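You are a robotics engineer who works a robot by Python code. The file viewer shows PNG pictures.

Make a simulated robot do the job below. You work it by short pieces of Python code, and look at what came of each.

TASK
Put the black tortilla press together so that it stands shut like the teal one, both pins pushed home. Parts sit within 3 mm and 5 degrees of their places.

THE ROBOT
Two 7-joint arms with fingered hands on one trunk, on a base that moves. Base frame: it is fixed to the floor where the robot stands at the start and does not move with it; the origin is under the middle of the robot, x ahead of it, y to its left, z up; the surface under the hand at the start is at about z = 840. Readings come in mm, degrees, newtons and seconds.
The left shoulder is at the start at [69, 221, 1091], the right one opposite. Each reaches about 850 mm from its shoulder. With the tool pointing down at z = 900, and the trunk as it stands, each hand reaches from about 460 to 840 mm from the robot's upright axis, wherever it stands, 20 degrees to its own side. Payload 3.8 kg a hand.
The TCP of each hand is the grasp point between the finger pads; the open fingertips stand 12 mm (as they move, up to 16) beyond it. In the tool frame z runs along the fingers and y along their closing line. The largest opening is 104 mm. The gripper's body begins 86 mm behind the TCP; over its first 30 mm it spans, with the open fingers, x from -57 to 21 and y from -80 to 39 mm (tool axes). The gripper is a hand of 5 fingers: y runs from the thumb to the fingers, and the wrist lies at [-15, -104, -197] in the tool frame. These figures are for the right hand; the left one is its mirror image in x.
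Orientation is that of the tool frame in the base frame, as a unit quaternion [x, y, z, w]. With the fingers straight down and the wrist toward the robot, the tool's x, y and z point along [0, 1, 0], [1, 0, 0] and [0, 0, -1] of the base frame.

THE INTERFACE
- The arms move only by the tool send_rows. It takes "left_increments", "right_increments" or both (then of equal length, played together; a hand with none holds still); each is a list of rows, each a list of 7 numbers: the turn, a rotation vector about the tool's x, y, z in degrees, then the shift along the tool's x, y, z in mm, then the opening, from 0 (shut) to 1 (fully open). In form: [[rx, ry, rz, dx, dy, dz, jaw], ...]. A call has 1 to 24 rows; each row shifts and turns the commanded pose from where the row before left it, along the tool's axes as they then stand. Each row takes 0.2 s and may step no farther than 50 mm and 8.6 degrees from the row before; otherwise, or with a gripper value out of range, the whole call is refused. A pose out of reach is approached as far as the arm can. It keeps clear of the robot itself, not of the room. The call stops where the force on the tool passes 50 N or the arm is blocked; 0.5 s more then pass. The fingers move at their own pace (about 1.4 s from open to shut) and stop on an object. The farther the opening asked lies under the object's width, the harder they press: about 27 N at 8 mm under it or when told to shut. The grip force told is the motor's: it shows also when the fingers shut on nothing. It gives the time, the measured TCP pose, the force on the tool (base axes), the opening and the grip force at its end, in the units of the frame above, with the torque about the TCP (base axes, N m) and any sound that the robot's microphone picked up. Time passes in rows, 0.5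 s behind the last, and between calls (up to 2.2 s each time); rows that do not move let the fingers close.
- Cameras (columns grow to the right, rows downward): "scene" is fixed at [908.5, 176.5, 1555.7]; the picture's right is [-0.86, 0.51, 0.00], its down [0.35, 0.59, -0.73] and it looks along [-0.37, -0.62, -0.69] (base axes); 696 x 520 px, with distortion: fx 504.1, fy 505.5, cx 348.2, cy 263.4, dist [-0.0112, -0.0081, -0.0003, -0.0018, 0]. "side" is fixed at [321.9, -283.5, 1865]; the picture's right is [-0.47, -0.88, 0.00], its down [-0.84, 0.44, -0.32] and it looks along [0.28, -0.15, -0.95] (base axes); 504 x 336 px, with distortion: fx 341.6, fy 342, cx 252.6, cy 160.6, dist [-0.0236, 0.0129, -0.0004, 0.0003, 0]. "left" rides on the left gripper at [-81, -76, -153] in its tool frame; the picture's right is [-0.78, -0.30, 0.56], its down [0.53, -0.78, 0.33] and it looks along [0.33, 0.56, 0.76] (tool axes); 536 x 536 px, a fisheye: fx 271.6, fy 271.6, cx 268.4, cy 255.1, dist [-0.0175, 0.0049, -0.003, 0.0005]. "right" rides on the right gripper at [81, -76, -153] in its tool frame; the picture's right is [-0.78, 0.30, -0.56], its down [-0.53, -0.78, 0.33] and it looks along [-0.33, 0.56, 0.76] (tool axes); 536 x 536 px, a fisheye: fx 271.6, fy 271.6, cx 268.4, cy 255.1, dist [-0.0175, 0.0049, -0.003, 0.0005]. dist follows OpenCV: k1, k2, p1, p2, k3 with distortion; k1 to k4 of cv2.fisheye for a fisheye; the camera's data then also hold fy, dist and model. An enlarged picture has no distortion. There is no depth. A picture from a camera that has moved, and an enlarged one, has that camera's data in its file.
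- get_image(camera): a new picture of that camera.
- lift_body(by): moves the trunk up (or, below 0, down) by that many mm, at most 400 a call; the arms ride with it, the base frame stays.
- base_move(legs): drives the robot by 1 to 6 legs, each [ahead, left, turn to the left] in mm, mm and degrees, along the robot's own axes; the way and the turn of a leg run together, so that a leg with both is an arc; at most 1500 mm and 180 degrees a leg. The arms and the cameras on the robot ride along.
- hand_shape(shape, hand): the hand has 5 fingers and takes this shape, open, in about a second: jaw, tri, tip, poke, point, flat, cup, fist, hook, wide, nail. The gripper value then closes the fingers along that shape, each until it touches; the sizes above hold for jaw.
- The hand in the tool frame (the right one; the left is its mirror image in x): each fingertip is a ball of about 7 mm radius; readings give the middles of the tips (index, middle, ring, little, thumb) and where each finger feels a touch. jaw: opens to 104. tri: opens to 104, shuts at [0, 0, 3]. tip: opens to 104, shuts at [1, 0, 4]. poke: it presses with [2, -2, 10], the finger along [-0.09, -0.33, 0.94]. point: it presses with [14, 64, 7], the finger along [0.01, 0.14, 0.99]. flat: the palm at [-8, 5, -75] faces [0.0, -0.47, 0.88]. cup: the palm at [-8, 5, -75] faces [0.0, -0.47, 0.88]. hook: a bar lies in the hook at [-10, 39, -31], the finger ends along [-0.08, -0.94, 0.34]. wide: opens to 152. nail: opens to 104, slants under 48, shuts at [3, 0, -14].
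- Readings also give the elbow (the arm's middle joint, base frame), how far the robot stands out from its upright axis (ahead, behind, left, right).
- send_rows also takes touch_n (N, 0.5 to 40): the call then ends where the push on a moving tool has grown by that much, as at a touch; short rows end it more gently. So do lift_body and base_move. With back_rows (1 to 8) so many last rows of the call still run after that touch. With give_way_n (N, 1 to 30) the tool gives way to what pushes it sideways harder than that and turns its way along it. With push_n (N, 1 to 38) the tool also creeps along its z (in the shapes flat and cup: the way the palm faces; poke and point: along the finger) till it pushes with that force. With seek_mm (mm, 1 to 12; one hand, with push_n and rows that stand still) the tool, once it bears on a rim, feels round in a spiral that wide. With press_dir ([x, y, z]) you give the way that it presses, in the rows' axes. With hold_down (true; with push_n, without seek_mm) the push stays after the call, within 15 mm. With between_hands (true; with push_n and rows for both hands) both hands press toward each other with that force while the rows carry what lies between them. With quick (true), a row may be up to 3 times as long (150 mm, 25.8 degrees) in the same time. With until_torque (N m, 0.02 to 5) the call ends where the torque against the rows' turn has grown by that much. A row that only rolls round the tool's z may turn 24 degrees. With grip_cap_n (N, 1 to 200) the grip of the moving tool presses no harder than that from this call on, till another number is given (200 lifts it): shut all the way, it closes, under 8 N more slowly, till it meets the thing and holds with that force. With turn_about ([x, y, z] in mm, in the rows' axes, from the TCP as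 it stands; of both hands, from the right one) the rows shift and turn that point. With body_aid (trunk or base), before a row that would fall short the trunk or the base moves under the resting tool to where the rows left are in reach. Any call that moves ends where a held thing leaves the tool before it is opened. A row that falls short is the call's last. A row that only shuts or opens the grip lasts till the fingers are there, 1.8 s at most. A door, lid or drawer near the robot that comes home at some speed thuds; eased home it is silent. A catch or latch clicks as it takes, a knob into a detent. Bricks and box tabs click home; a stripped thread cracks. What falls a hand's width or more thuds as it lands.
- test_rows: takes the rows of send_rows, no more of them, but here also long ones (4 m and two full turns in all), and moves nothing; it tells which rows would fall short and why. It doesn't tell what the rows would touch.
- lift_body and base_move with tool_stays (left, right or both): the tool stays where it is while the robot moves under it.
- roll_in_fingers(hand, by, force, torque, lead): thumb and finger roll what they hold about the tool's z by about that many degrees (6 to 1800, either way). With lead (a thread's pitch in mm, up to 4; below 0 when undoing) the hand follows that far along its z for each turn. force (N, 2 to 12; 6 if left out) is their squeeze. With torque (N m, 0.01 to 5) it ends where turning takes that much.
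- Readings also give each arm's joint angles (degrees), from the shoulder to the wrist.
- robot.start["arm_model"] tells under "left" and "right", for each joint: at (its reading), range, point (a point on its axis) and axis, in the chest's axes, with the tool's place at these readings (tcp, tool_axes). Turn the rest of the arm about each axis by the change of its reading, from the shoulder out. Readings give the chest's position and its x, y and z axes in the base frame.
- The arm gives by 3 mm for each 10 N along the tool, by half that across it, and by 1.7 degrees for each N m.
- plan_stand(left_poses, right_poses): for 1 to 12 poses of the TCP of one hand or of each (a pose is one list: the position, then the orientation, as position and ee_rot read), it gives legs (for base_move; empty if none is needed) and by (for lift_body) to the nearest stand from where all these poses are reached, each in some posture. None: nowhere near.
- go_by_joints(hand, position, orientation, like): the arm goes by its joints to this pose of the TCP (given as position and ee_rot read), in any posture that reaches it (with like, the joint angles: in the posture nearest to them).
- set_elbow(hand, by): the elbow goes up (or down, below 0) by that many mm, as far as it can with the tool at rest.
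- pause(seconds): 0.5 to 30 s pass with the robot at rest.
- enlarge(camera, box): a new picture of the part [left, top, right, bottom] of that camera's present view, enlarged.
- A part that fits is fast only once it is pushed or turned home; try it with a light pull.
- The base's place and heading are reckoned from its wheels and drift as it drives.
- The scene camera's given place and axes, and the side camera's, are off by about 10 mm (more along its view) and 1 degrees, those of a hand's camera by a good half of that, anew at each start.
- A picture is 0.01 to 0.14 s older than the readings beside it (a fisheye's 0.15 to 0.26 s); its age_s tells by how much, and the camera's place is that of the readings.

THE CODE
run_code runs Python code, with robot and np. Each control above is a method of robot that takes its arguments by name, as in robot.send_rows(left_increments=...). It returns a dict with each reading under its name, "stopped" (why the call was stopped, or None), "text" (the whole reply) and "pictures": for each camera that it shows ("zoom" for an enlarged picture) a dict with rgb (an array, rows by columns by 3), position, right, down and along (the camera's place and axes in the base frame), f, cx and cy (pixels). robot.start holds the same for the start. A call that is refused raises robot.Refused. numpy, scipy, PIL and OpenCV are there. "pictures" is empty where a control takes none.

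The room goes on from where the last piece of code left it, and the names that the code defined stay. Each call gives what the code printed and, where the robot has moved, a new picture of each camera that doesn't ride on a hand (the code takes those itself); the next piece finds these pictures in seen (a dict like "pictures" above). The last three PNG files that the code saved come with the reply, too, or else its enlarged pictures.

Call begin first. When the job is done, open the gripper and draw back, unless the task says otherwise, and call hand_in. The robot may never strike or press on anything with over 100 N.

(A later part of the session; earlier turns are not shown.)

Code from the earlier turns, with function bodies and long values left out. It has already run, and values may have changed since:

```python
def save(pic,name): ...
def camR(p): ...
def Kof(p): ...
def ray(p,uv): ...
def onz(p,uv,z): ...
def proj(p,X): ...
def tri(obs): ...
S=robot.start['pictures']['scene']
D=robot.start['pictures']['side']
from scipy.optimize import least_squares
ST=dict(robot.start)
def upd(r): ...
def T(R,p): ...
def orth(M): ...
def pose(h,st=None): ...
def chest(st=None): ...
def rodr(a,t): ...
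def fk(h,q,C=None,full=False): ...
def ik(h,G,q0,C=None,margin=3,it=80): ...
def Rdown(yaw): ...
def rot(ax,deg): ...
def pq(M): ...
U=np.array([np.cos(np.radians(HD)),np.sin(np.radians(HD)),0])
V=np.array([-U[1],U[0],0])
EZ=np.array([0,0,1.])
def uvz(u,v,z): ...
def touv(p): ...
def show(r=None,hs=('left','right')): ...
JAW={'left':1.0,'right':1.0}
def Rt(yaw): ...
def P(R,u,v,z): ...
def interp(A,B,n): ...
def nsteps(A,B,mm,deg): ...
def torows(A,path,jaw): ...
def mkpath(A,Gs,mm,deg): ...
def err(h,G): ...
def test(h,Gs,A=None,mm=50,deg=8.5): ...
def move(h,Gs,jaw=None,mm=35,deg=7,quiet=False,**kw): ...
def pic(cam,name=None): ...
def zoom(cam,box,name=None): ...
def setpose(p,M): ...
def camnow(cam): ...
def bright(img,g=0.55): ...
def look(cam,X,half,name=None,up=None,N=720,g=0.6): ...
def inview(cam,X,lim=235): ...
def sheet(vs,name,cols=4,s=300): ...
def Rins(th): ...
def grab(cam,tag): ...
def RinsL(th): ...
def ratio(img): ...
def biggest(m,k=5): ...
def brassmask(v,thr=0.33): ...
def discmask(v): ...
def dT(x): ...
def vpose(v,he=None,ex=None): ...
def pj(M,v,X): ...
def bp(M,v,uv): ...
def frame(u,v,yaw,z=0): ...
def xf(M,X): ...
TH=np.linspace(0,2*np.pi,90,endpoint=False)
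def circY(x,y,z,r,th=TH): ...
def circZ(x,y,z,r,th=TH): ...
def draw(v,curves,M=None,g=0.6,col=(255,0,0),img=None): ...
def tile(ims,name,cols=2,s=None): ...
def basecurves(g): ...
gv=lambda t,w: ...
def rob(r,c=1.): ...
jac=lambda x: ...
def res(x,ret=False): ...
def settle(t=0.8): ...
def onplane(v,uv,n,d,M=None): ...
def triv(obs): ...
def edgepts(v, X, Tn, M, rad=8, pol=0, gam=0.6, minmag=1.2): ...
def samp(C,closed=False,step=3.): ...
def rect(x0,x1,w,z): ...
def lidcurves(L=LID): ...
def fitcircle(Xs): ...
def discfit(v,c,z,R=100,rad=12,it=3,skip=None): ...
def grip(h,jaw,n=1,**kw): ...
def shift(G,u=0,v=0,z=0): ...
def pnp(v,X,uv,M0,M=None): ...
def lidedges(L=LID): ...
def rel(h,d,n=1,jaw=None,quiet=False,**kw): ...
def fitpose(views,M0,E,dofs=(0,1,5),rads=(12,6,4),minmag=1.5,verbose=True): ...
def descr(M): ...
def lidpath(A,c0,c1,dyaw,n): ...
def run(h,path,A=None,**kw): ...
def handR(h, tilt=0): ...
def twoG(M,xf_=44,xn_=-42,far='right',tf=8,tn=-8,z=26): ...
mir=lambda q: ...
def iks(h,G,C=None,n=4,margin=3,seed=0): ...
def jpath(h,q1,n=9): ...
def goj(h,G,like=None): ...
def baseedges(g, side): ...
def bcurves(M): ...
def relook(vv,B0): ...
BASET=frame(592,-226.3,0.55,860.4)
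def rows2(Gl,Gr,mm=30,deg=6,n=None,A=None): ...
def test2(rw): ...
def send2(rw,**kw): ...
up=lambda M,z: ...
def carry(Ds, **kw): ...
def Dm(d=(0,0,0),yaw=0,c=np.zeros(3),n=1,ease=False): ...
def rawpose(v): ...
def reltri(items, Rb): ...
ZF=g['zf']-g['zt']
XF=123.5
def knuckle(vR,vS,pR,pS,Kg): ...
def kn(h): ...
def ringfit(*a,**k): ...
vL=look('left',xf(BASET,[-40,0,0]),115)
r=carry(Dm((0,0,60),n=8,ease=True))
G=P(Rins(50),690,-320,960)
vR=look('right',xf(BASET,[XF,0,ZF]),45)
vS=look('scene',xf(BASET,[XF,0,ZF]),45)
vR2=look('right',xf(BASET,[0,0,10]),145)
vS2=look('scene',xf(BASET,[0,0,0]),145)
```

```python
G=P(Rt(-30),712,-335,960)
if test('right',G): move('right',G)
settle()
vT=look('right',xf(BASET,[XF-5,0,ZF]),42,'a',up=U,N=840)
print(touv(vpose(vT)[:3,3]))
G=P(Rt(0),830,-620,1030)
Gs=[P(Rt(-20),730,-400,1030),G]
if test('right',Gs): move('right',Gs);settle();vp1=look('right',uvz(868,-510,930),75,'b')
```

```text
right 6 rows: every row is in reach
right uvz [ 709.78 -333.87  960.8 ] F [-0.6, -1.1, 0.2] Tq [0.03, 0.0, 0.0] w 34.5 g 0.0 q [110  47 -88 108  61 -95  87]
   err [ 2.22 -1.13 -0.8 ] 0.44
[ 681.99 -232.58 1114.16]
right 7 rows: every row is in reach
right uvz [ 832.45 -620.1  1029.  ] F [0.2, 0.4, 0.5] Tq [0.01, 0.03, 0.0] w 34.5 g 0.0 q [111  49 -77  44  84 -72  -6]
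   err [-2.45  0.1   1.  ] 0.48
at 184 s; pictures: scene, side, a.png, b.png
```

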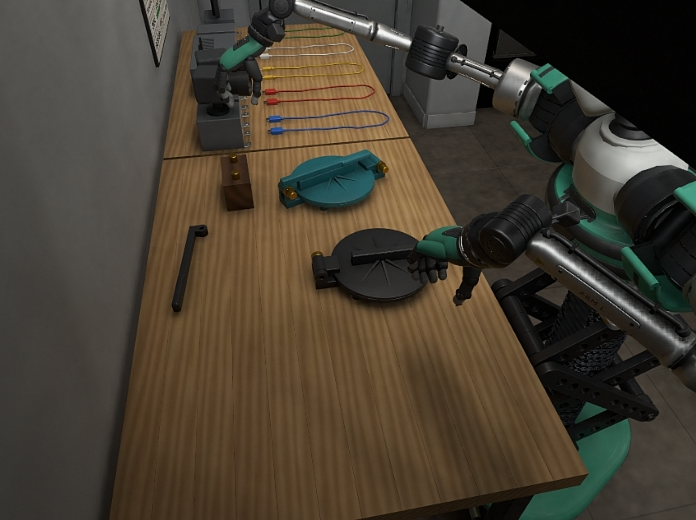

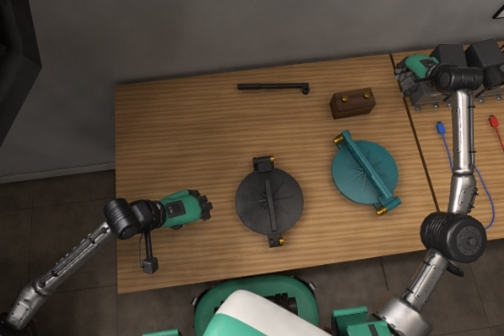

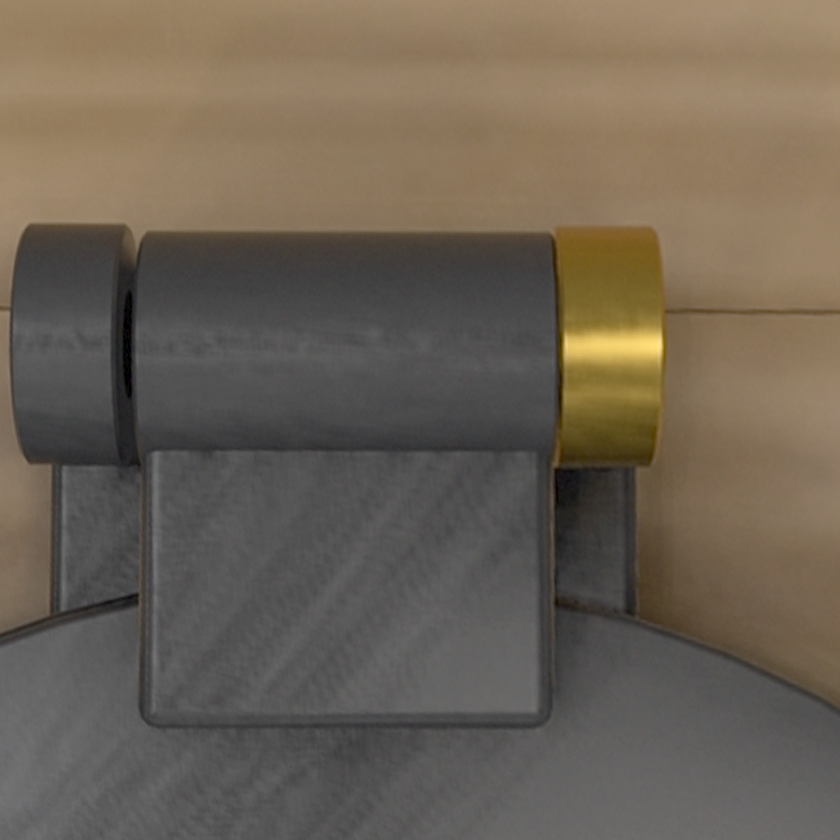

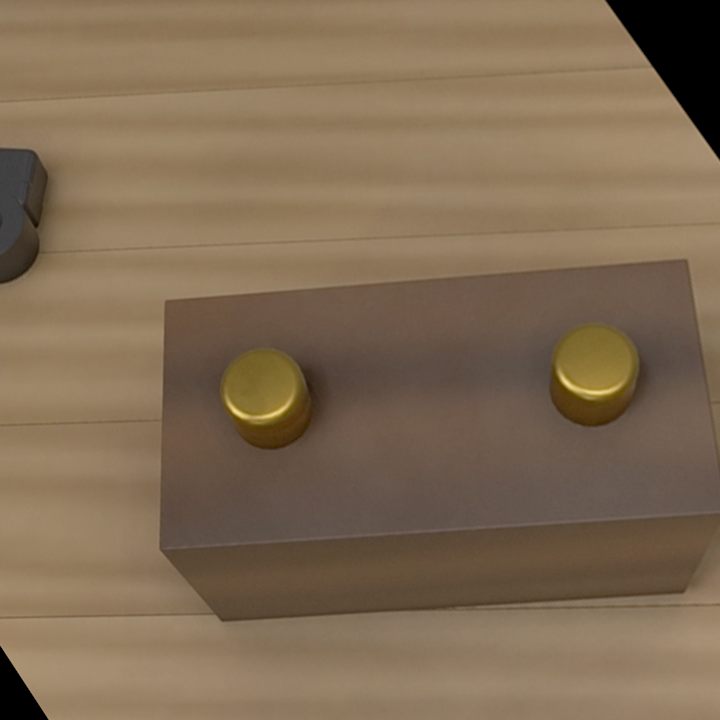

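```python
def Rpick(eyaw,th):
    e=rot(EZ,eyaw)@U;c,s=np.cos(np.radians(th)),np.sin(np.radians(th))
    z=-EZ*c+e*s;x=-EZ*s-e*c;return np.array([x,np.cross(z,x),z]).T
print(touv(onplane(vp1,[(263,387),(596,361)],EZ,938)))
for ey in(0,-30,-60,-90):
    for th in (40,):
        s=iks('right',P(Rpick(ey,th),870,-480,932),n=0);print(ey,th,[(a,b.astype(int).tolist(),touv(c).round().tolist()) for a,b,c in s[:2]])
for u_ in(716,469):
    s=iks('right',P(Rins(40),u_,-270,872),n=0);print(u_,[(a,b.astype(int).tolist(),touv(c).round().tolist()) for a,b,c in s[:2]])
G=P(Rins(45),700,-360,1020)
if test('right',G): move('right',G)
r=upd(robot.hand_shape(shape='tip',hand='right'));print(r['right_fingertips'],r['right_width'])
grip('right',0.3,4);settle()
c=xf(pose('right'),[-10,0,-30])
v1=look('scene',c,90);v2=look('left',c,90);v3=look('right',xf(pose('right'),[0,0,0]),60)
tile([bright(v['rgb']) for v in(v1,v2,v3)],'a',3,480)
```

```text
[[ 858.61 -499.69  938.  ]
 [ 862.18 -566.2   938.  ]]
0 40 [(49.0, [90, 47, -65, 51, 114, -64, -110], [428.0, -565.0, 1058.0]), (45.0, [81, 42, -43, 51, 98, -70, -108], [433.0, -551.0, 1029.0])]
-30 40 [(68.0, [95, 55, -79, 75, 85, -42, -55], [400.0, -594.0, 1073.0]), (64.0, [79, 51, -54, 75, 73, -51, -57], [403.0, -583.0, 1028.0])]
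-60 40 [(56.0, [103, 49, -91, 79, 50, -53, 0], [423.0, -572.0, 1094.0]), (55.0, [86, 47, -66, 79, 42, -60, -8], [425.0, -565.0, 1043.0])]
-90 40 [(42.0, [107, 33, -98, 65, 44, -73, 27], [469.0, -507.0, 1108.0]), (36.0, [94, 33, -76, 65, 31, -79, 19], [470.0, -506.0, 1064.0])]
716 [(37.0, [80, 65, -81, 107, 87, -23, 53], [350.0, -623.0, 1039.0]), (37.0, [51, 58, -46, 107, 78, -37, 49], [334.0, -607.0, 970.0])]
469 []
right 6 rows: every row is in reach
right uvz [ 699.1  -360.07 1019.3 ] F [0.5, 0.0, -0.2] Tq [-0.01, 0.02, 0.01] w 34.5 g 0.1 q [ 92  77 -71 108 106 -46  41]
   err [0.9  0.07 0.7 ] 0.2
[[-0.3, 58.4, 2.5], [-8.6, -4.5, -43.0], [-24.7, -6.8, -51.7], [-37.3, -9.2, -57.5], [-0.5, -58.1, 1.6]] 91.3
right uvz [ 699.06 -359.98 1019.2 ] F [-0.3, -0.9, 0.2] Tq [-0.01, 0.0, -0.01] w 30.4 g 0.0 q [ 92  77 -71 108 106 -46  41]
   tips [[0.0, 21.8, 4.5], [-8.9, -3.4, -46.7], [-24.6, -6.5, -56.3], [-36.0, -7.0, -62.0], [0.0, -23.3, 3.6]]
at 190 s; pictures: scene, side, a.png
```

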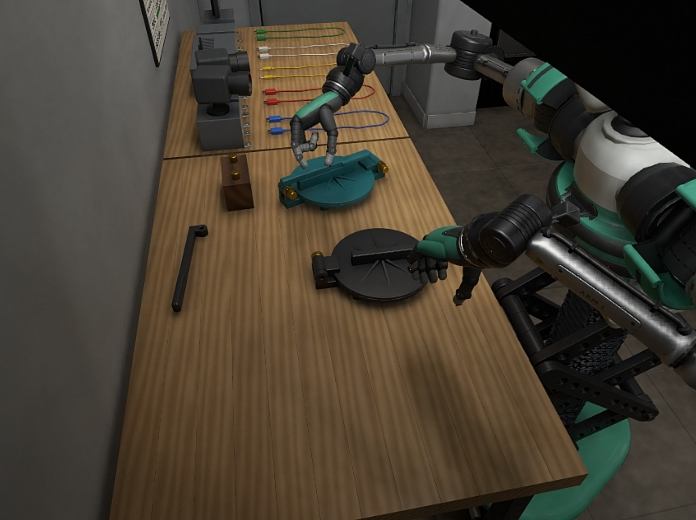

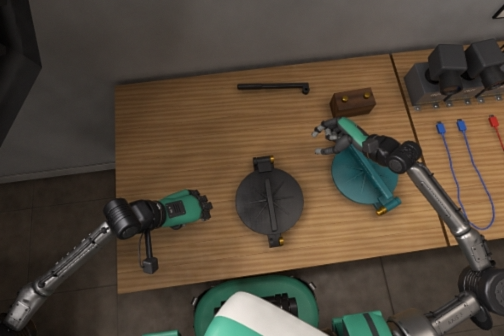

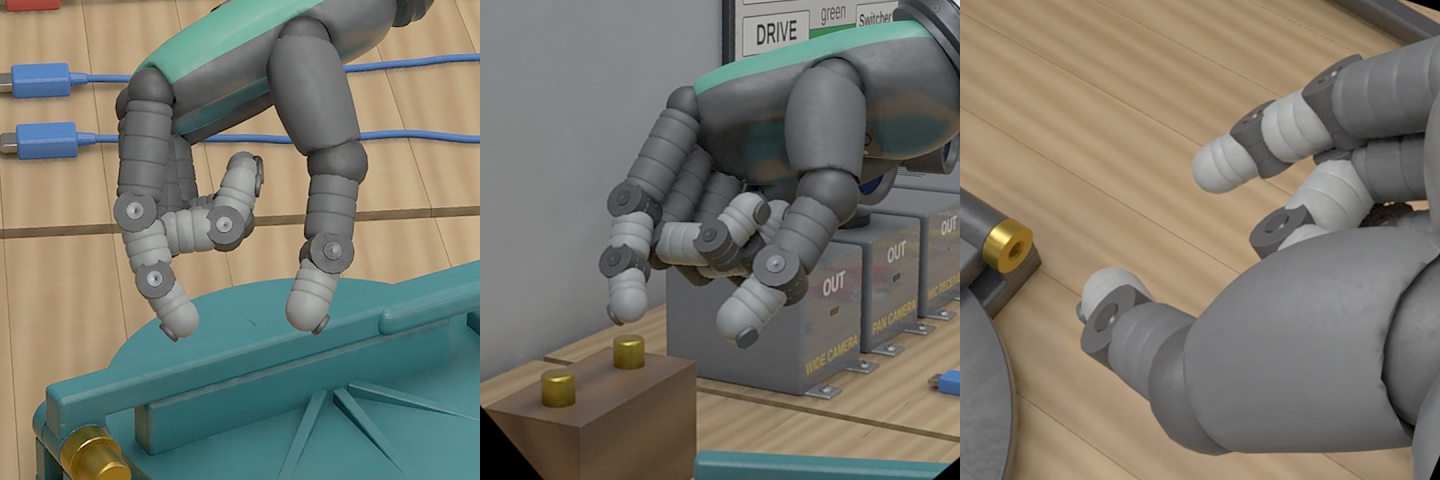

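```python
vt=look('scene',uvz(640,-550,870),170)
TE=frame(630,-555,205,860.4)
pts=[(292,197),(384,169)]
for n,a,b in [('far pin head',(292,197),(337,142)),('near pin head',(385,170),(380,211))]:
    X,e=tri([(S,a),(D,b)]);print(n,touv(X),e)
print(touv(onz(S,(292,197),882)),touv(onz(S,(385,170),871)))
G=P(Rt(10),640,-600,1030)
if test('right',G): move('right',G);settle();vt=look('right',uvz(700,-500,880),120,'a',up=U)
```

```text
far pin head [ 753.63 -451.96  880.2 ] [3.9, 3.9]
near pin head [ 523.71 -533.15  876.72] [9.1, 9.1]
[ 750.43 -445.94  882.  ] [ 514.55 -534.21  871.  ]
right 6 rows: every row is in reach
right uvz [ 639.9  -599.43 1030.7 ] F [-0.8, 0.4, 0.1] Tq [0.05, -0.02, -0.02] w 30.5 g 0.0 q [ 96  90 -62 100  94 -75   1]
   err [ 0.1  -0.57 -0.7 ] 0.47
at 193 s; pictures: scene, side, a.png
```

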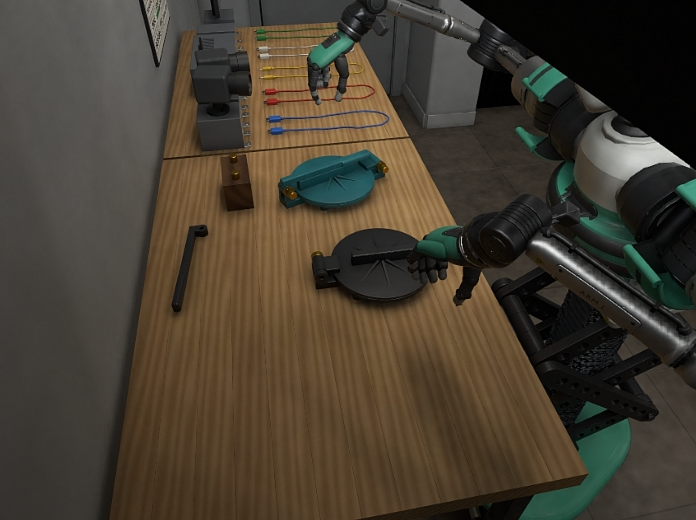

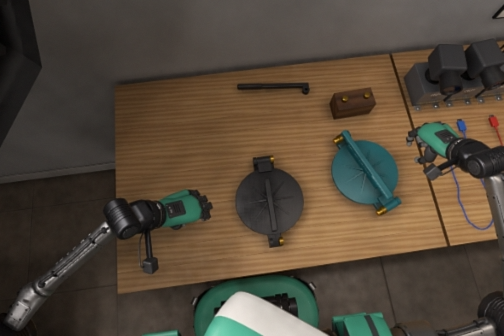

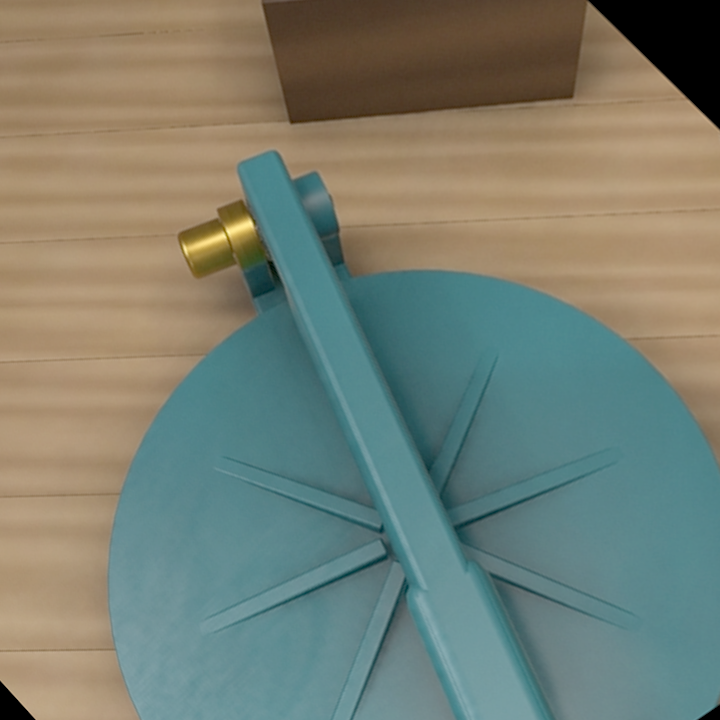

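```python
print('teal pin end',touv(onplane(vt,(188,257),EZ,882)),'rim',touv(onplane(vt,(108,570),EZ,867)),'lever end',touv(onplane(vt,(258,157),EZ,910)),'lever',touv(onplane(vt,(442,580),EZ,910)),'centre',touv(onplane(vt,(425,540),EZ,870)))
print('block foot',touv(onplane(vt,[(290,122),(573,97)],EZ,840)))
Gs=[P(Rt(0),720,-470,1040),P(Rpick(-60,45),845,-465,1000)]
if test('right',Gs):
    move('right',Gs);settle();vp2=look('right',uvz(860,-530,930),60,'a');print(touv(vpose(vp2)[:3,3]))
```

```text
teal pin end [ 743.12 -447.44  882.  ] rim [ 634.89 -426.5   867.  ] lever end [ 763.93 -476.72  910.  ] lever [ 619.88 -534.97  910.  ] centre [ 642.31 -529.31  870.  ]
block foot [[ 835.29 -473.73  840.  ]
 [ 840.56 -593.94  840.  ]]
right 11 rows: every row is in reach
right uvz [ 847.38 -466.31  999.7 ] F [-0.1, 0.1, 0.1] Tq [-0.02, 0.02, 0.0] w 30.5 g 0.1 q [ 99  50 -77  88  44 -66  -3]
   err [-2.38  1.31  0.3 ] 0.61
[ 700.09 -364.2  1056.26]
at 197 s; pictures: scene, side, a.png
```

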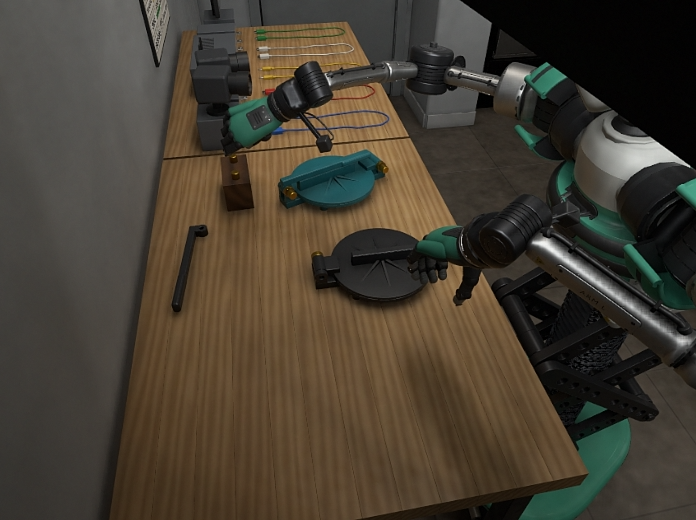

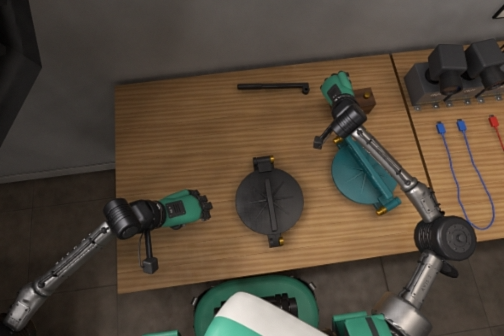

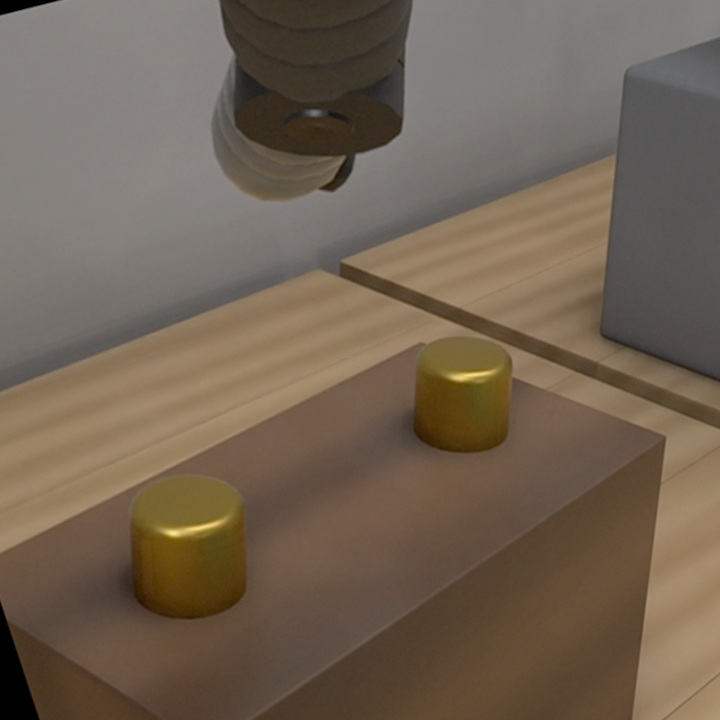

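```python
PIN=[]
for a,b in[((263,387),(188,506)),((596,361),(464,360))]:
    X,e=triv([(vp1,a),(vp2,b)]);print(touv(X),e);PIN.append(X)
def cylZ(X,r,h): return [circZ(X[0],X[1],X[2],r),circZ(X[0],X[1],X[2]-h,r)]
cs=cylZ(PIN[0],8.5,16)+cylZ(PIN[1],8.5,16)
tile([draw(vp1,cs),draw(vp2,cs)],'a',2)
```

```text
[ 863.71 -497.47  925.24] [0.26 0.26]
[ 867.54 -567.47  924.86] [0.35 0.35]
at 197 s; pictures: a.png
```

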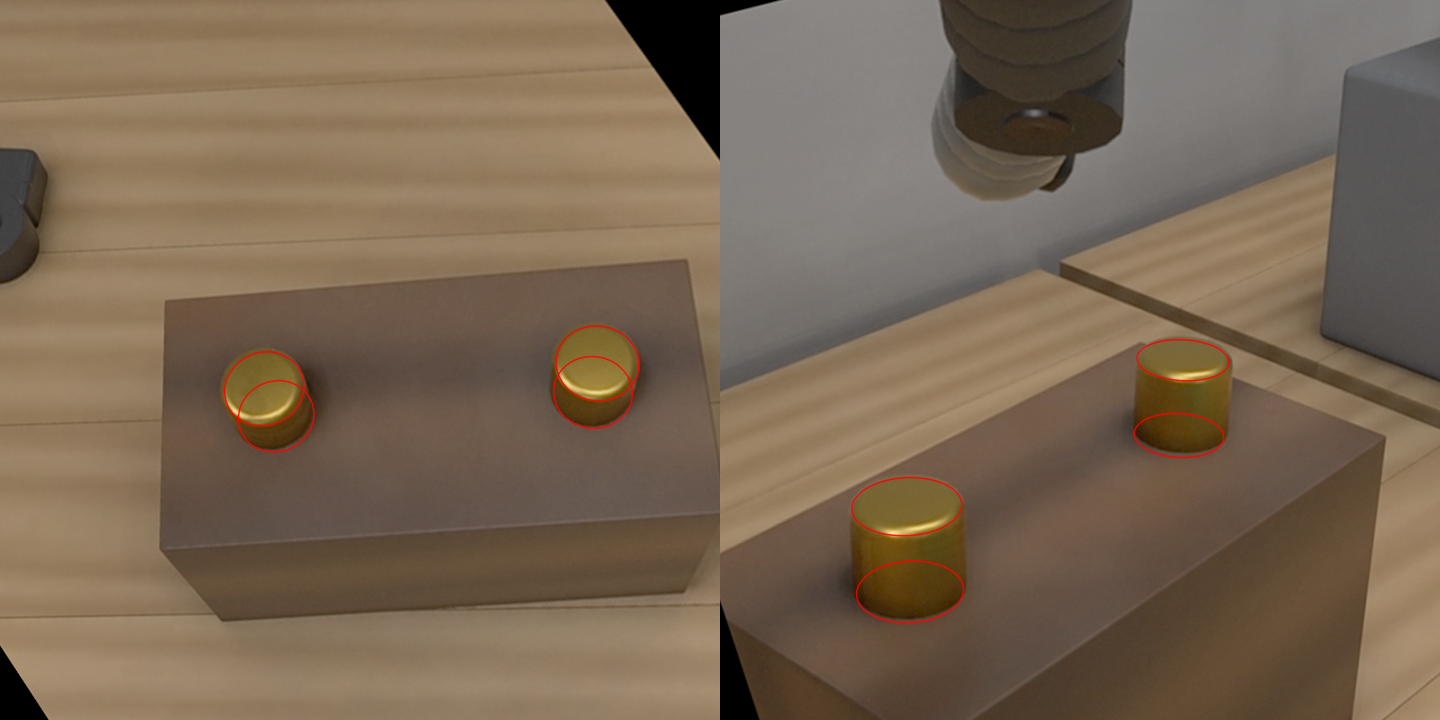

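```python
TH_=48
RP=Rpick(-60,TH_)
def pinch_pose(X,R,depth=6.3): return T(R,X-EZ*depth-R[:,2]*4)
GP=pinch_pose(PIN[0],RP)
move('right',up(GP,35),jaw=0.33,mm=15)
r=move('right',up(GP,14),mm=4,touch_n=3);settle();show(None,('right',));print(ST['right_fingertips'],err('right',up(GP,14)))
def tipcurves(h,idx=(0,4),v=None):
    M=pose(h);out=[]
    for i in idx:
        c=xf(M,ST[h+'_fingertips'][i]);C=vpose(v);out.append(c+7*(np.outer(np.cos(TH),C[:3,0])+np.outer(np.sin(TH),C[:3,1])))
    return out
v1=look('right',PIN[0],35);v2=look('scene',PIN[0],40)
tile([draw(v,cylZ(PIN[0],9,15)+tipcurves('right',v=v)) for v in(v1,v2)],'a',2,600)
```

```text
right uvz [ 863.32 -496.5   957.7 ] F [-0.5, -0.5, -0.4] Tq [0.04, 0.0, 0.0] w 33.8 g 0.2 q [ 94  52 -79  85  38 -58  -2]
   err [-1.1   1.6  -1.08] 0.44
right uvz [ 861.69 -492.84  933.8 ] F [0.6, 0.4, -1.1] Tq [0.01, -0.02, -0.01] w 33.8 g 0.0 q [ 92  51 -79  85  36 -57   0]
   err [ 0.53 -2.06  1.82] 0.27
right uvz [ 861.6  -492.87  934.  ] F [0.6, 0.2, 0.8] Tq [0.02, -0.01, -0.03] w 33.8 g 0.0 q [ 92  51 -79  85  36 -57   0]
[[0.3, 24.1, 4.0], [-8.9, -3.4, -46.7], [-24.6, -6.5, -56.3], [-36.0, -7.0, -62.0], [0.6, -23.8, 2.8]] (array([ 0.62, -2.02,  1.62]), np.float64(0.27))
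at 200 s; pictures: scene, side, a.png
```

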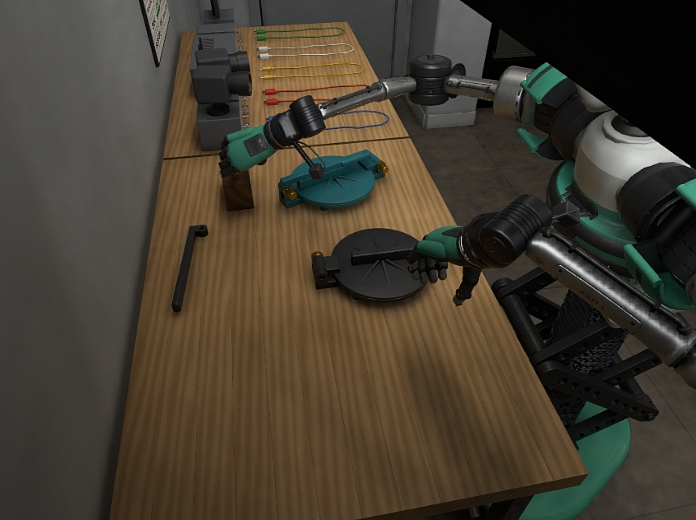

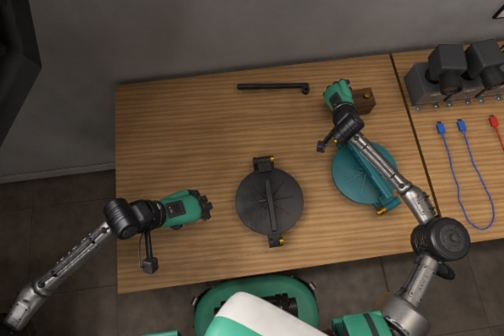

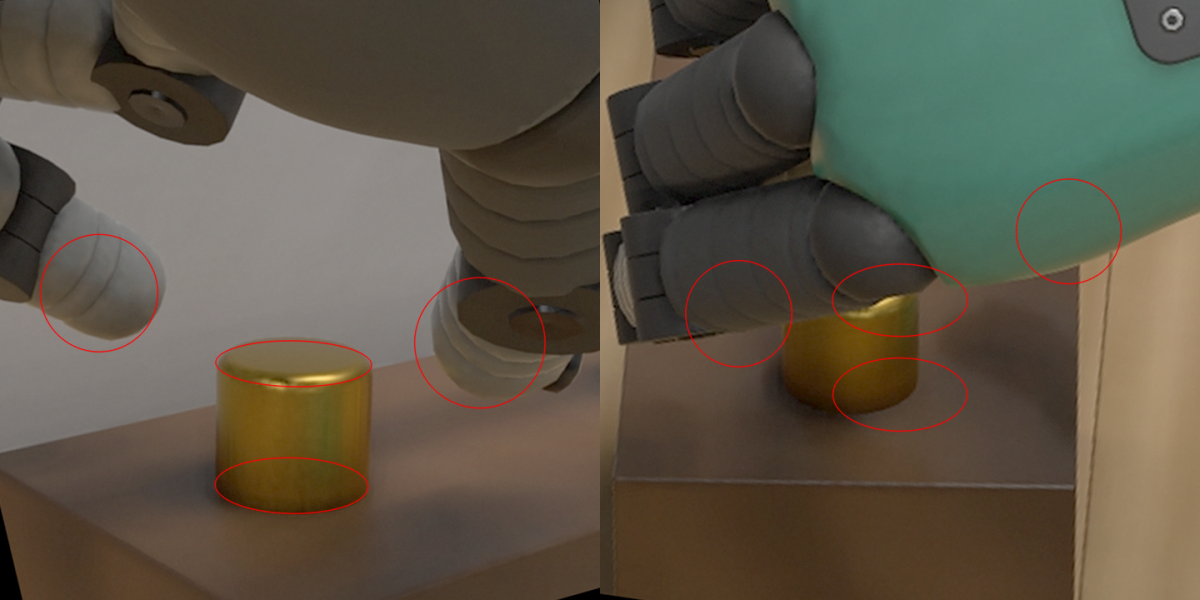

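```python
r=rel('right',(0.3,-1.0,-12.8),7,touch_n=2.5);settle();show(None,('right',));print(err('right',GP))
v1=look('right',PIN[0]-EZ*7,35)
r=grip('right',0.0,3);settle();show(None,('right',))
v2=look('right',PIN[0]-EZ*7,35)
tile([draw(v,cylZ(PIN[0],9,15)) for v in(v1,v2)],'a',2,600)
```

```text
right uvz [ 862.65 -493.65  922.1 ] F [0.2, -0.7, -0.1] Tq [0.0, -0.02, 0.01] w 33.8 g 0.0 q [ 91  51 -80  85  35 -56   1]
right uvz [ 862.61 -493.55  922.1 ] F [0.3, -0.3, 0.3] Tq [-0.01, -0.02, 0.01] w 33.8 g 0.0 q [ 91  51 -80  85  35 -56   1]
(array([-0.39, -1.34, -0.48]), np.float64(0.27))
right uvz [ 862.74 -493.61  922.2 ] F [0.6, -0.9, 0.2] Tq [-0.01, -0.05, -0.01] w 8.5 g 26.6 q [ 91  51 -79  85  35 -56   1]
right_touch [[0.6, 8.8, 3.6], None, None, None, [0.2, -9.2, 3.1]]
   tips [[1.0, 12.4, 3.8], [-7.6, -2.4, -56.0], [-24.7, -6.5, -63.4], [-36.2, -6.5, -69.2], [-0.6, -14.3, 2.9]]
right uvz [ 862.74 -493.61  922.2 ] F [0.3, -0.6, 0.8] Tq [0.02, -0.07, 0.01] w 8.5 g 27.1 q [ 91  51 -79  85  35 -56   1]
at 206 s; pictures: scene, side, a.png
```

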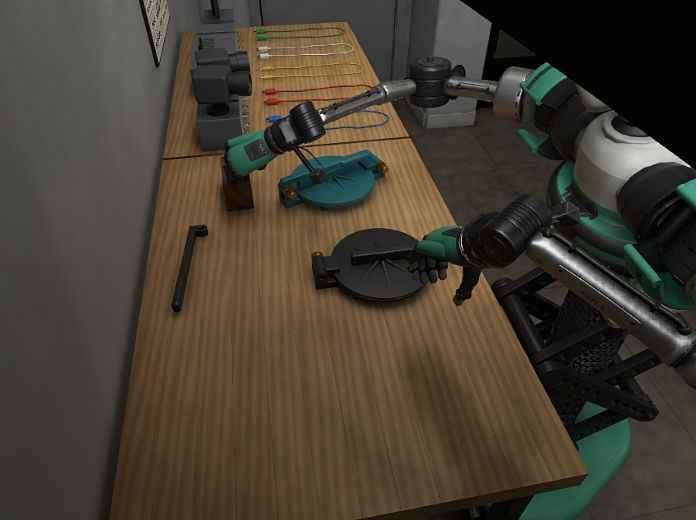

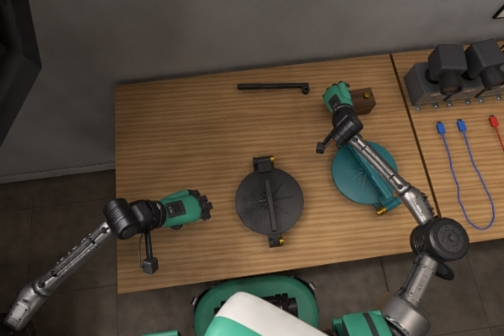

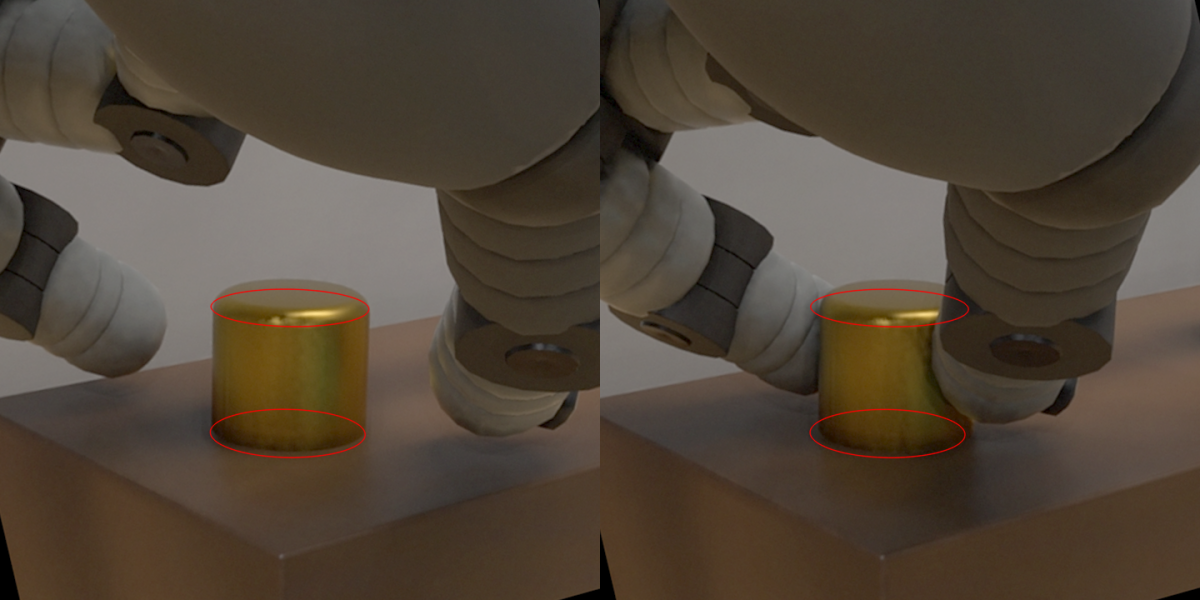

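```python
r=rel('right',(0,0,20),10)
v1=look('right',PIN[0]-EZ*7,45)
if r['right_contact_force'][2]>-2.5:
    r=rel('right',(0,0,65),16);settle();show(None,('right',))
c=xf(pose('right'),[0,0,3.5])-EZ*30
v2=look('right',c,55);v3=look('scene',c,55)
tile([bright(v['rgb']) for v in(v1,v2,v3)],'a',3,480)
```

```text
right uvz [ 861.67 -494.45  942.8 ] F [-1.0, -0.3, -1.1] Tq [0.04, -0.03, 0.0] w 8.5 g 27.7 q [ 94  52 -81  85  37 -57   0]
right_touch [[0.8, 8.2, 4.4], None, None, None, [-0.1, -9.6, 2.6]]
right uvz [ 862.75 -494.46 1007.3 ] F [0.0, 0.4, -0.6] Tq [0.0, -0.02, -0.01] w 8.4 g 27.0 q [ 99  51 -77  84  43 -62  -7]
right_touch [[0.5, 9.0, 3.7], None, None, None, [0.6, -9.2, 2.9]]
right uvz [ 861.9  -493.93 1007.3 ] F [-0.2, 0.4, -0.7] Tq [0.01, 0.02, -0.01] w 8.4 g 27.7 q [ 99  51 -77  84  43 -62  -7]
at 213 s; pictures: scene, side, a.png
```

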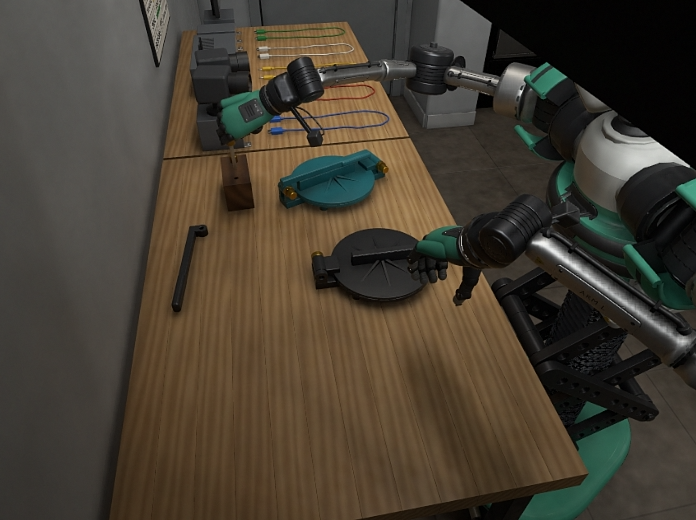

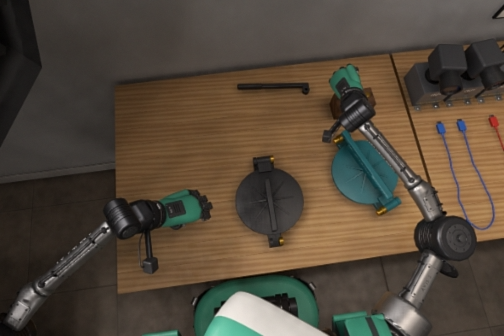

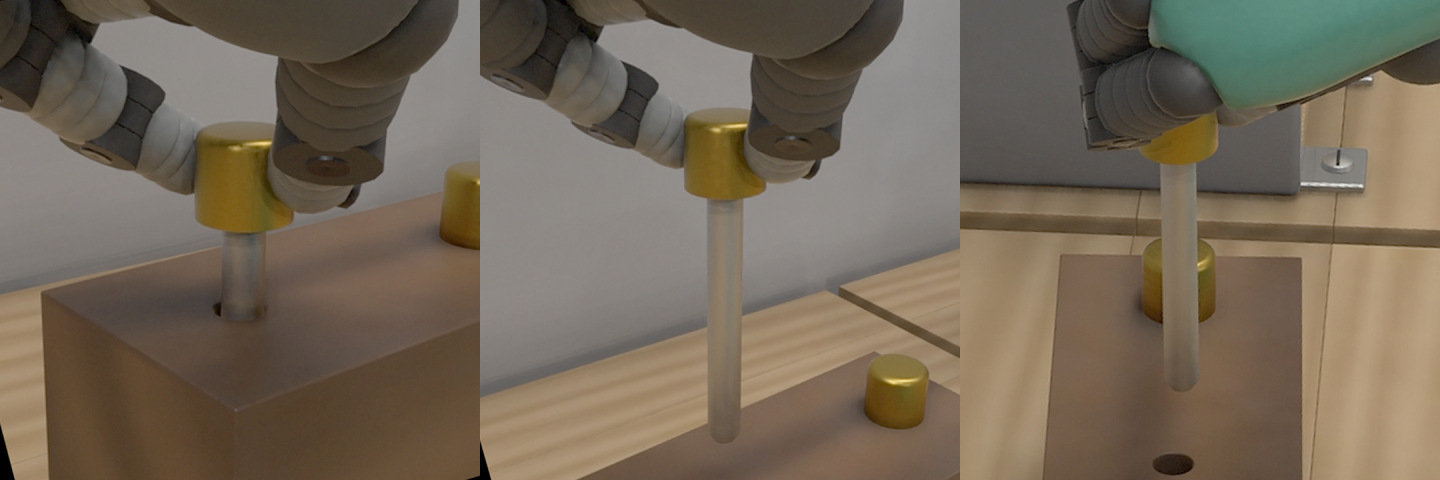

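```python
RB=rot(EZ,0.55)
RI=RB@Rins(TH_)
Gs=[P(RP,820,-420,1010),P(Rt(0)@np.eye(3),760,-380,1010),P(RI,716,-345,935)]
if test('right',Gs): move('right',Gs,mm=25,deg=5)
GLw=P(RinsL(60),760,-130,950)
if test('left',[P(Rt(-40),680,-60,990),GLw]): move('left',[P(Rt(-40),680,-60,990),GLw])
settle();show()
c=xf(pose('right'),[0,0,3.5])+V*30
v1=look('right',c,55);v2=look('left',c,55);v3=look('scene',c,55);v4=look('side',c,55)
tile([bright(v['rgb']) for v in(v1,v2,v3,v4)],'a',2,520)
```

```text
right 14 rows: every row is in reach
right uvz [ 715.36 -345.54  934.9 ] F [0.3, 0.3, 0.6] Tq [-0.01, 0.01, -0.03] w 8.3 g 26.9 q [ 68  70 -55 106  93 -43  41]
right_touch [[0.9, 7.6, 4.1], None, None, None, [0.6, -9.7, 2.3]]
   err [0.64 0.54 0.1 ] 0.12
left 11 rows: every row is in reach
left uvz [ 761.34 -128.32  951.4 ] F [0.7, 0.0, -0.2] Tq [0.02, 0.0, 0.01] w 35.5 g 0.0 q [ 116   40 -104   98   76  -42   78]
right_touch [[1.4, 7.9, 3.4], None, None, None, [0.7, -9.6, 2.3]]
   err [-1.34 -1.68 -1.4 ] 0.21
left uvz [ 761.4  -128.19  951.  ] F [-0.4, -0.5, -0.3] Tq [0.01, 0.02, -0.03] w 35.5 g 0.0 q [ 116   40 -104   98   76  -42   78]
right uvz [ 714.71 -346.65  932.8 ] F [0.7, 0.3, -0.6] Tq [0.0, 0.01, 0.01] w 8.6 g 27.1 q [ 69  71 -56 106  93 -43  41]
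at 222 s; pictures: scene, side, a.png
```

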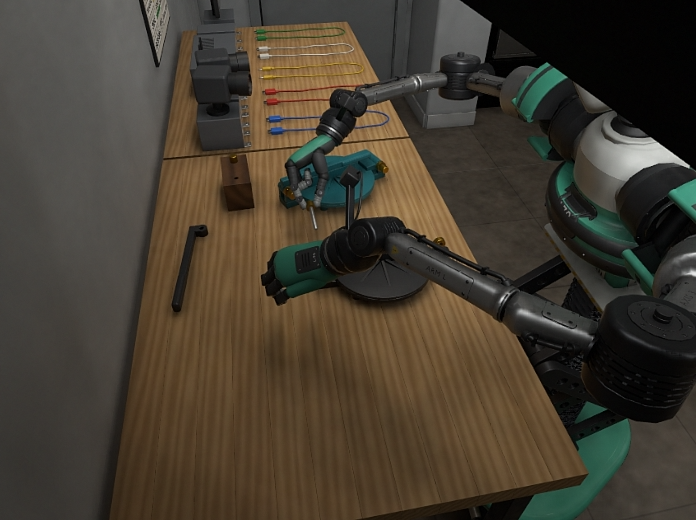

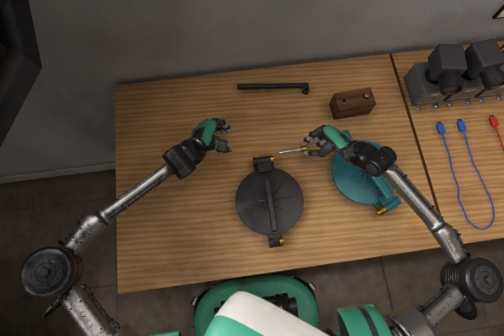

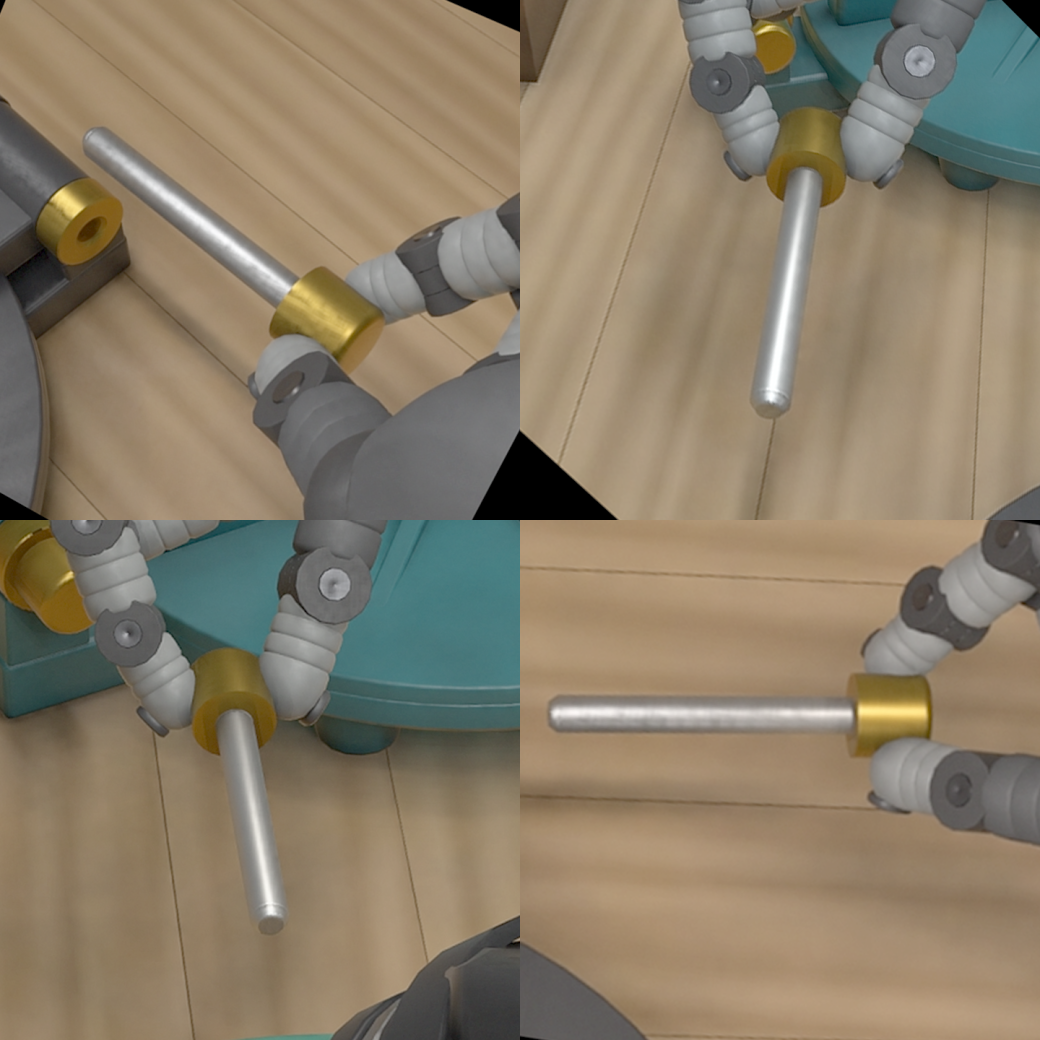

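```python
def pinE(M,C,L):
    # M: pin frame, origin at the shoulder, +Y to the tip
    c=xf(np.linalg.inv(M),C[:3,3]);a=np.arctan2(c[2],c[0]);rho=np.hypot(c[0],c[2]);E=[]
    for r,y0,y1 in((4,10 if c[1]<0 else 4,L-3),(9,-13,-2)):
        for sg in(1,-1):
            b=a+sg*np.arccos(r/rho);E.append(samp([[r*np.cos(b),y0,r*np.sin(b)],[r*np.cos(b),y1,r*np.sin(b)]],False,1.5))
    near=np.linspace(a-1.4,a+1.4,20);far=near+np.pi
    if c[1]>L*.5: E+=[samp(circY(0,0,0,9,near),False,1),samp(circY(0,L,0,2.7,far),False,.3),samp(circY(0,-14.3,0,8.7,near),False,1),samp(circY(0,0,0,4,near),False,1)]
    else: E+=[samp(circY(0,0,0,9,near),False,1),samp(circY(0,L,0,2.7,near),False,.3),samp(circY(0,-15,0,8,far),False,1)]
    return np.vstack([e[0] for e in E]),np.vstack([e[1] for e in E])
def pincurves(M,L): return [xf(M,c) for c in(circY(0,0,0,9),circY(0,-15,0,9),circY(0,L-1.4,0,4),circY(0,L,0,2.7),[[0,-15,0],[0,L,0]])]
def pinfit(views,M0,L,rads=(20,12,6,3),sig=None,fitL=False):
    M=M0.copy();off=np.zeros((len(views),2));sig=np.array(sig or [{'right':.5,'left':1.,'scene':4,'side':6}[v['cam']] for v in views])
    Cs=[vpose(v) for v in views]
    def cam(i,o): C=Cs[i].copy();C[:3,3]+=C[:3,:2]@o;return C
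    for rad in rads:
        obs=[]
        for i,v in enumerate(views):
            C=cam(i,off[i]);X,Tn=pinE(M,C,L);q,n,ok=edgepts(v,xf(M,X),Tn@M[:3,:3].T,C,rad,minmag=1.0);obs.append((q[ok],n[ok],X[ok]))
        def f(p):
            Mx=M@dT(np.r_[p[:4],0,p[4]]);o=p[6:].reshape(-1,2);sc=np.array([1,1,1.]);out=[]
            for i,(q,n,X) in enumerate(obs):
                X=X.copy();X[X[:,1]>L-2,1]+=p[5]
                out.append(rob(((pj(cam(i,o[i]),views[i],xf(Mx,X))-q)*n).sum(1),rad/4)/2)
            return np.concatenate(out+[(o/sig[:,None]).ravel(),[p[5]/(2 if fitL else .01)]])
        o=least_squares(f,np.r_[np.zeros(6),off.ravel()]);p=o.x;M=M@dT(np.r_[p[:4],0,p[4]]);L+=p[5];off=p[6:].reshape(-1,2)
    d=BASET[:3,:3].T@M[:3,1]
    print('pin shoulder',touv(M[:3,3]),'tip',touv(xf(M,[0,L,0])),'L %.1f'%L,'yaw %.2f up %.2f'%(np.degrees(np.arctan2(-d[0],d[1])),np.degrees(np.arcsin(d[2]))),'offs',off.ravel())
    return M,L,[cam(i,off[i]) for i in range(len(views))]
M0=T(BASET[:3,:3],xf(pose('right'),[0.5,-0.7,3.3])+V*9)
vs=[v1,v2,v3,v4]
Mp,LP,Cs=pinfit(vs[:2],M0,63,fitL=True)
tile([draw(v,pincurves(Mp,LP),C) for v,C in zip(vs[:2],Cs)],'a',2)
```

```text
pin shoulder [ 714.43 -334.52  929.97] tip [ 712.   -272.39  929.43] L 62.2 yaw 1.69 up -0.50 offs [ 0.33 -0.21  1.48  0.58]
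at 222 s; pictures: a.png
```

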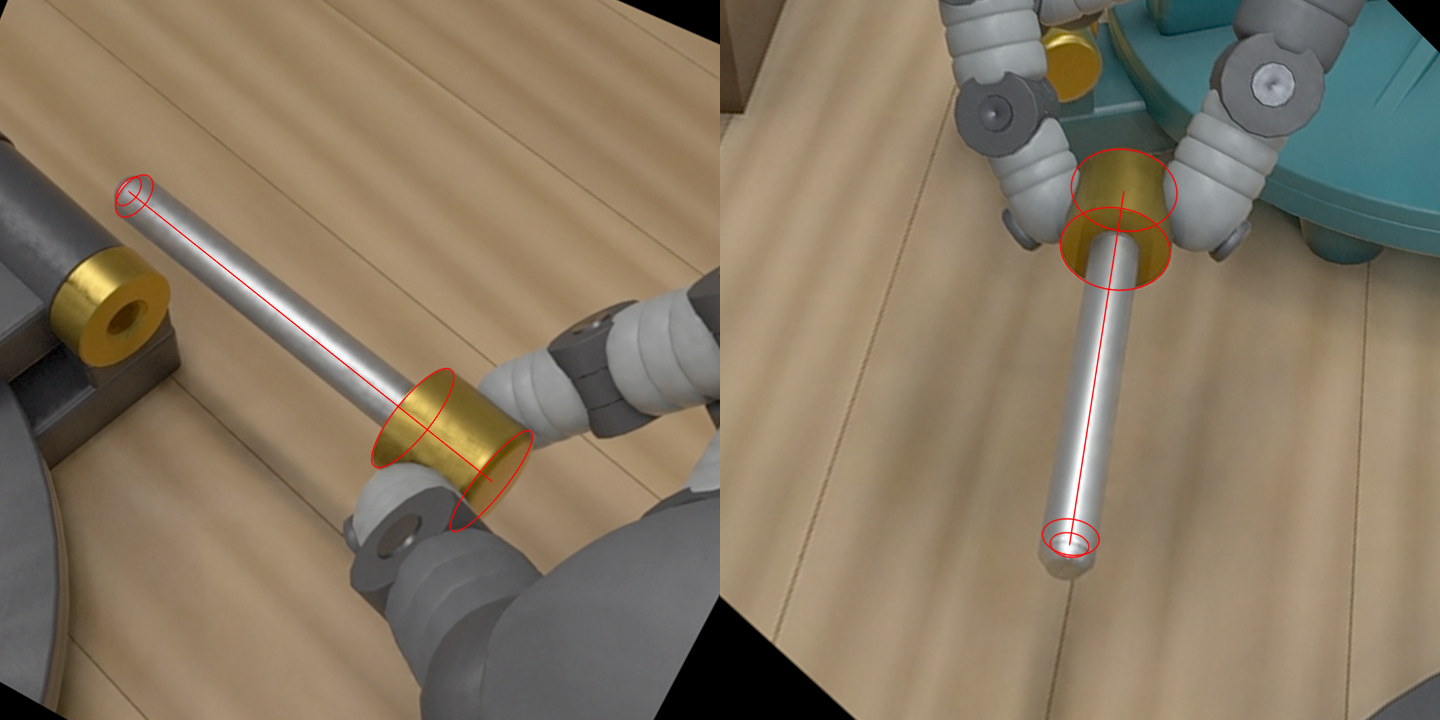

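```python
tp,e=triv([(v1,(127,192)),(v2,(347,565))]);sh,e2=triv([(v1,(426,428)),(v2,(395,251))]);print(touv(tp),e,touv(sh),e2,np.linalg.norm(tp-sh))
def pinframe(sh,tp):
    y=(tp-sh)/np.linalg.norm(tp-sh);x=np.cross(y,EZ);x/=np.linalg.norm(x);return T(np.array([x,y,np.cross(x,y)]).T,sh)
def recenter(v,X,uv):
    # shift a fixed camera's view so that X falls on uv
    C=vpose(v);Lr=np.linalg.norm(X-C[:3,3]);d=X-(C[:3,3]+bp(C,v,uv)[0]*Lr);v['raw']=dict(v['raw']);v['raw']['position']=np.array(v['raw']['position'])+d;return touv(d)
print(recenter(v3,tp,(271*720/520,(925-520)*720/520)),recenter(v4,tp,((549-520)*720/520,(714-520)*720/520)))
Mp,LP,Cs=pinfit(vs,pinframe(sh,tp),np.linalg.norm(tp-sh),rads=(8,5,3),fitL=True)
tile([draw(v,pincurves(Mp,LP),C) for v,C in zip(vs,Cs)],'a',2,560)
```

```text
[ 712.95 -270.78  927.2 ] [0.65 0.65] [ 715.57 -336.39  928.22] [0.57 0.57] 65.67253079575534
[-3.19 -0.33  0.76] [-13.21  -5.88  -3.73]
pin shoulder [ 714.98 -335.69  929.23] tip [ 712.84 -270.42  926.49] L 65.4 yaw 1.32 up -2.40 offs [ 0.28 -0.12  0.97  0.45  0.25  0.85 -0.36  0.64]
at 222 s; pictures: a.png
```

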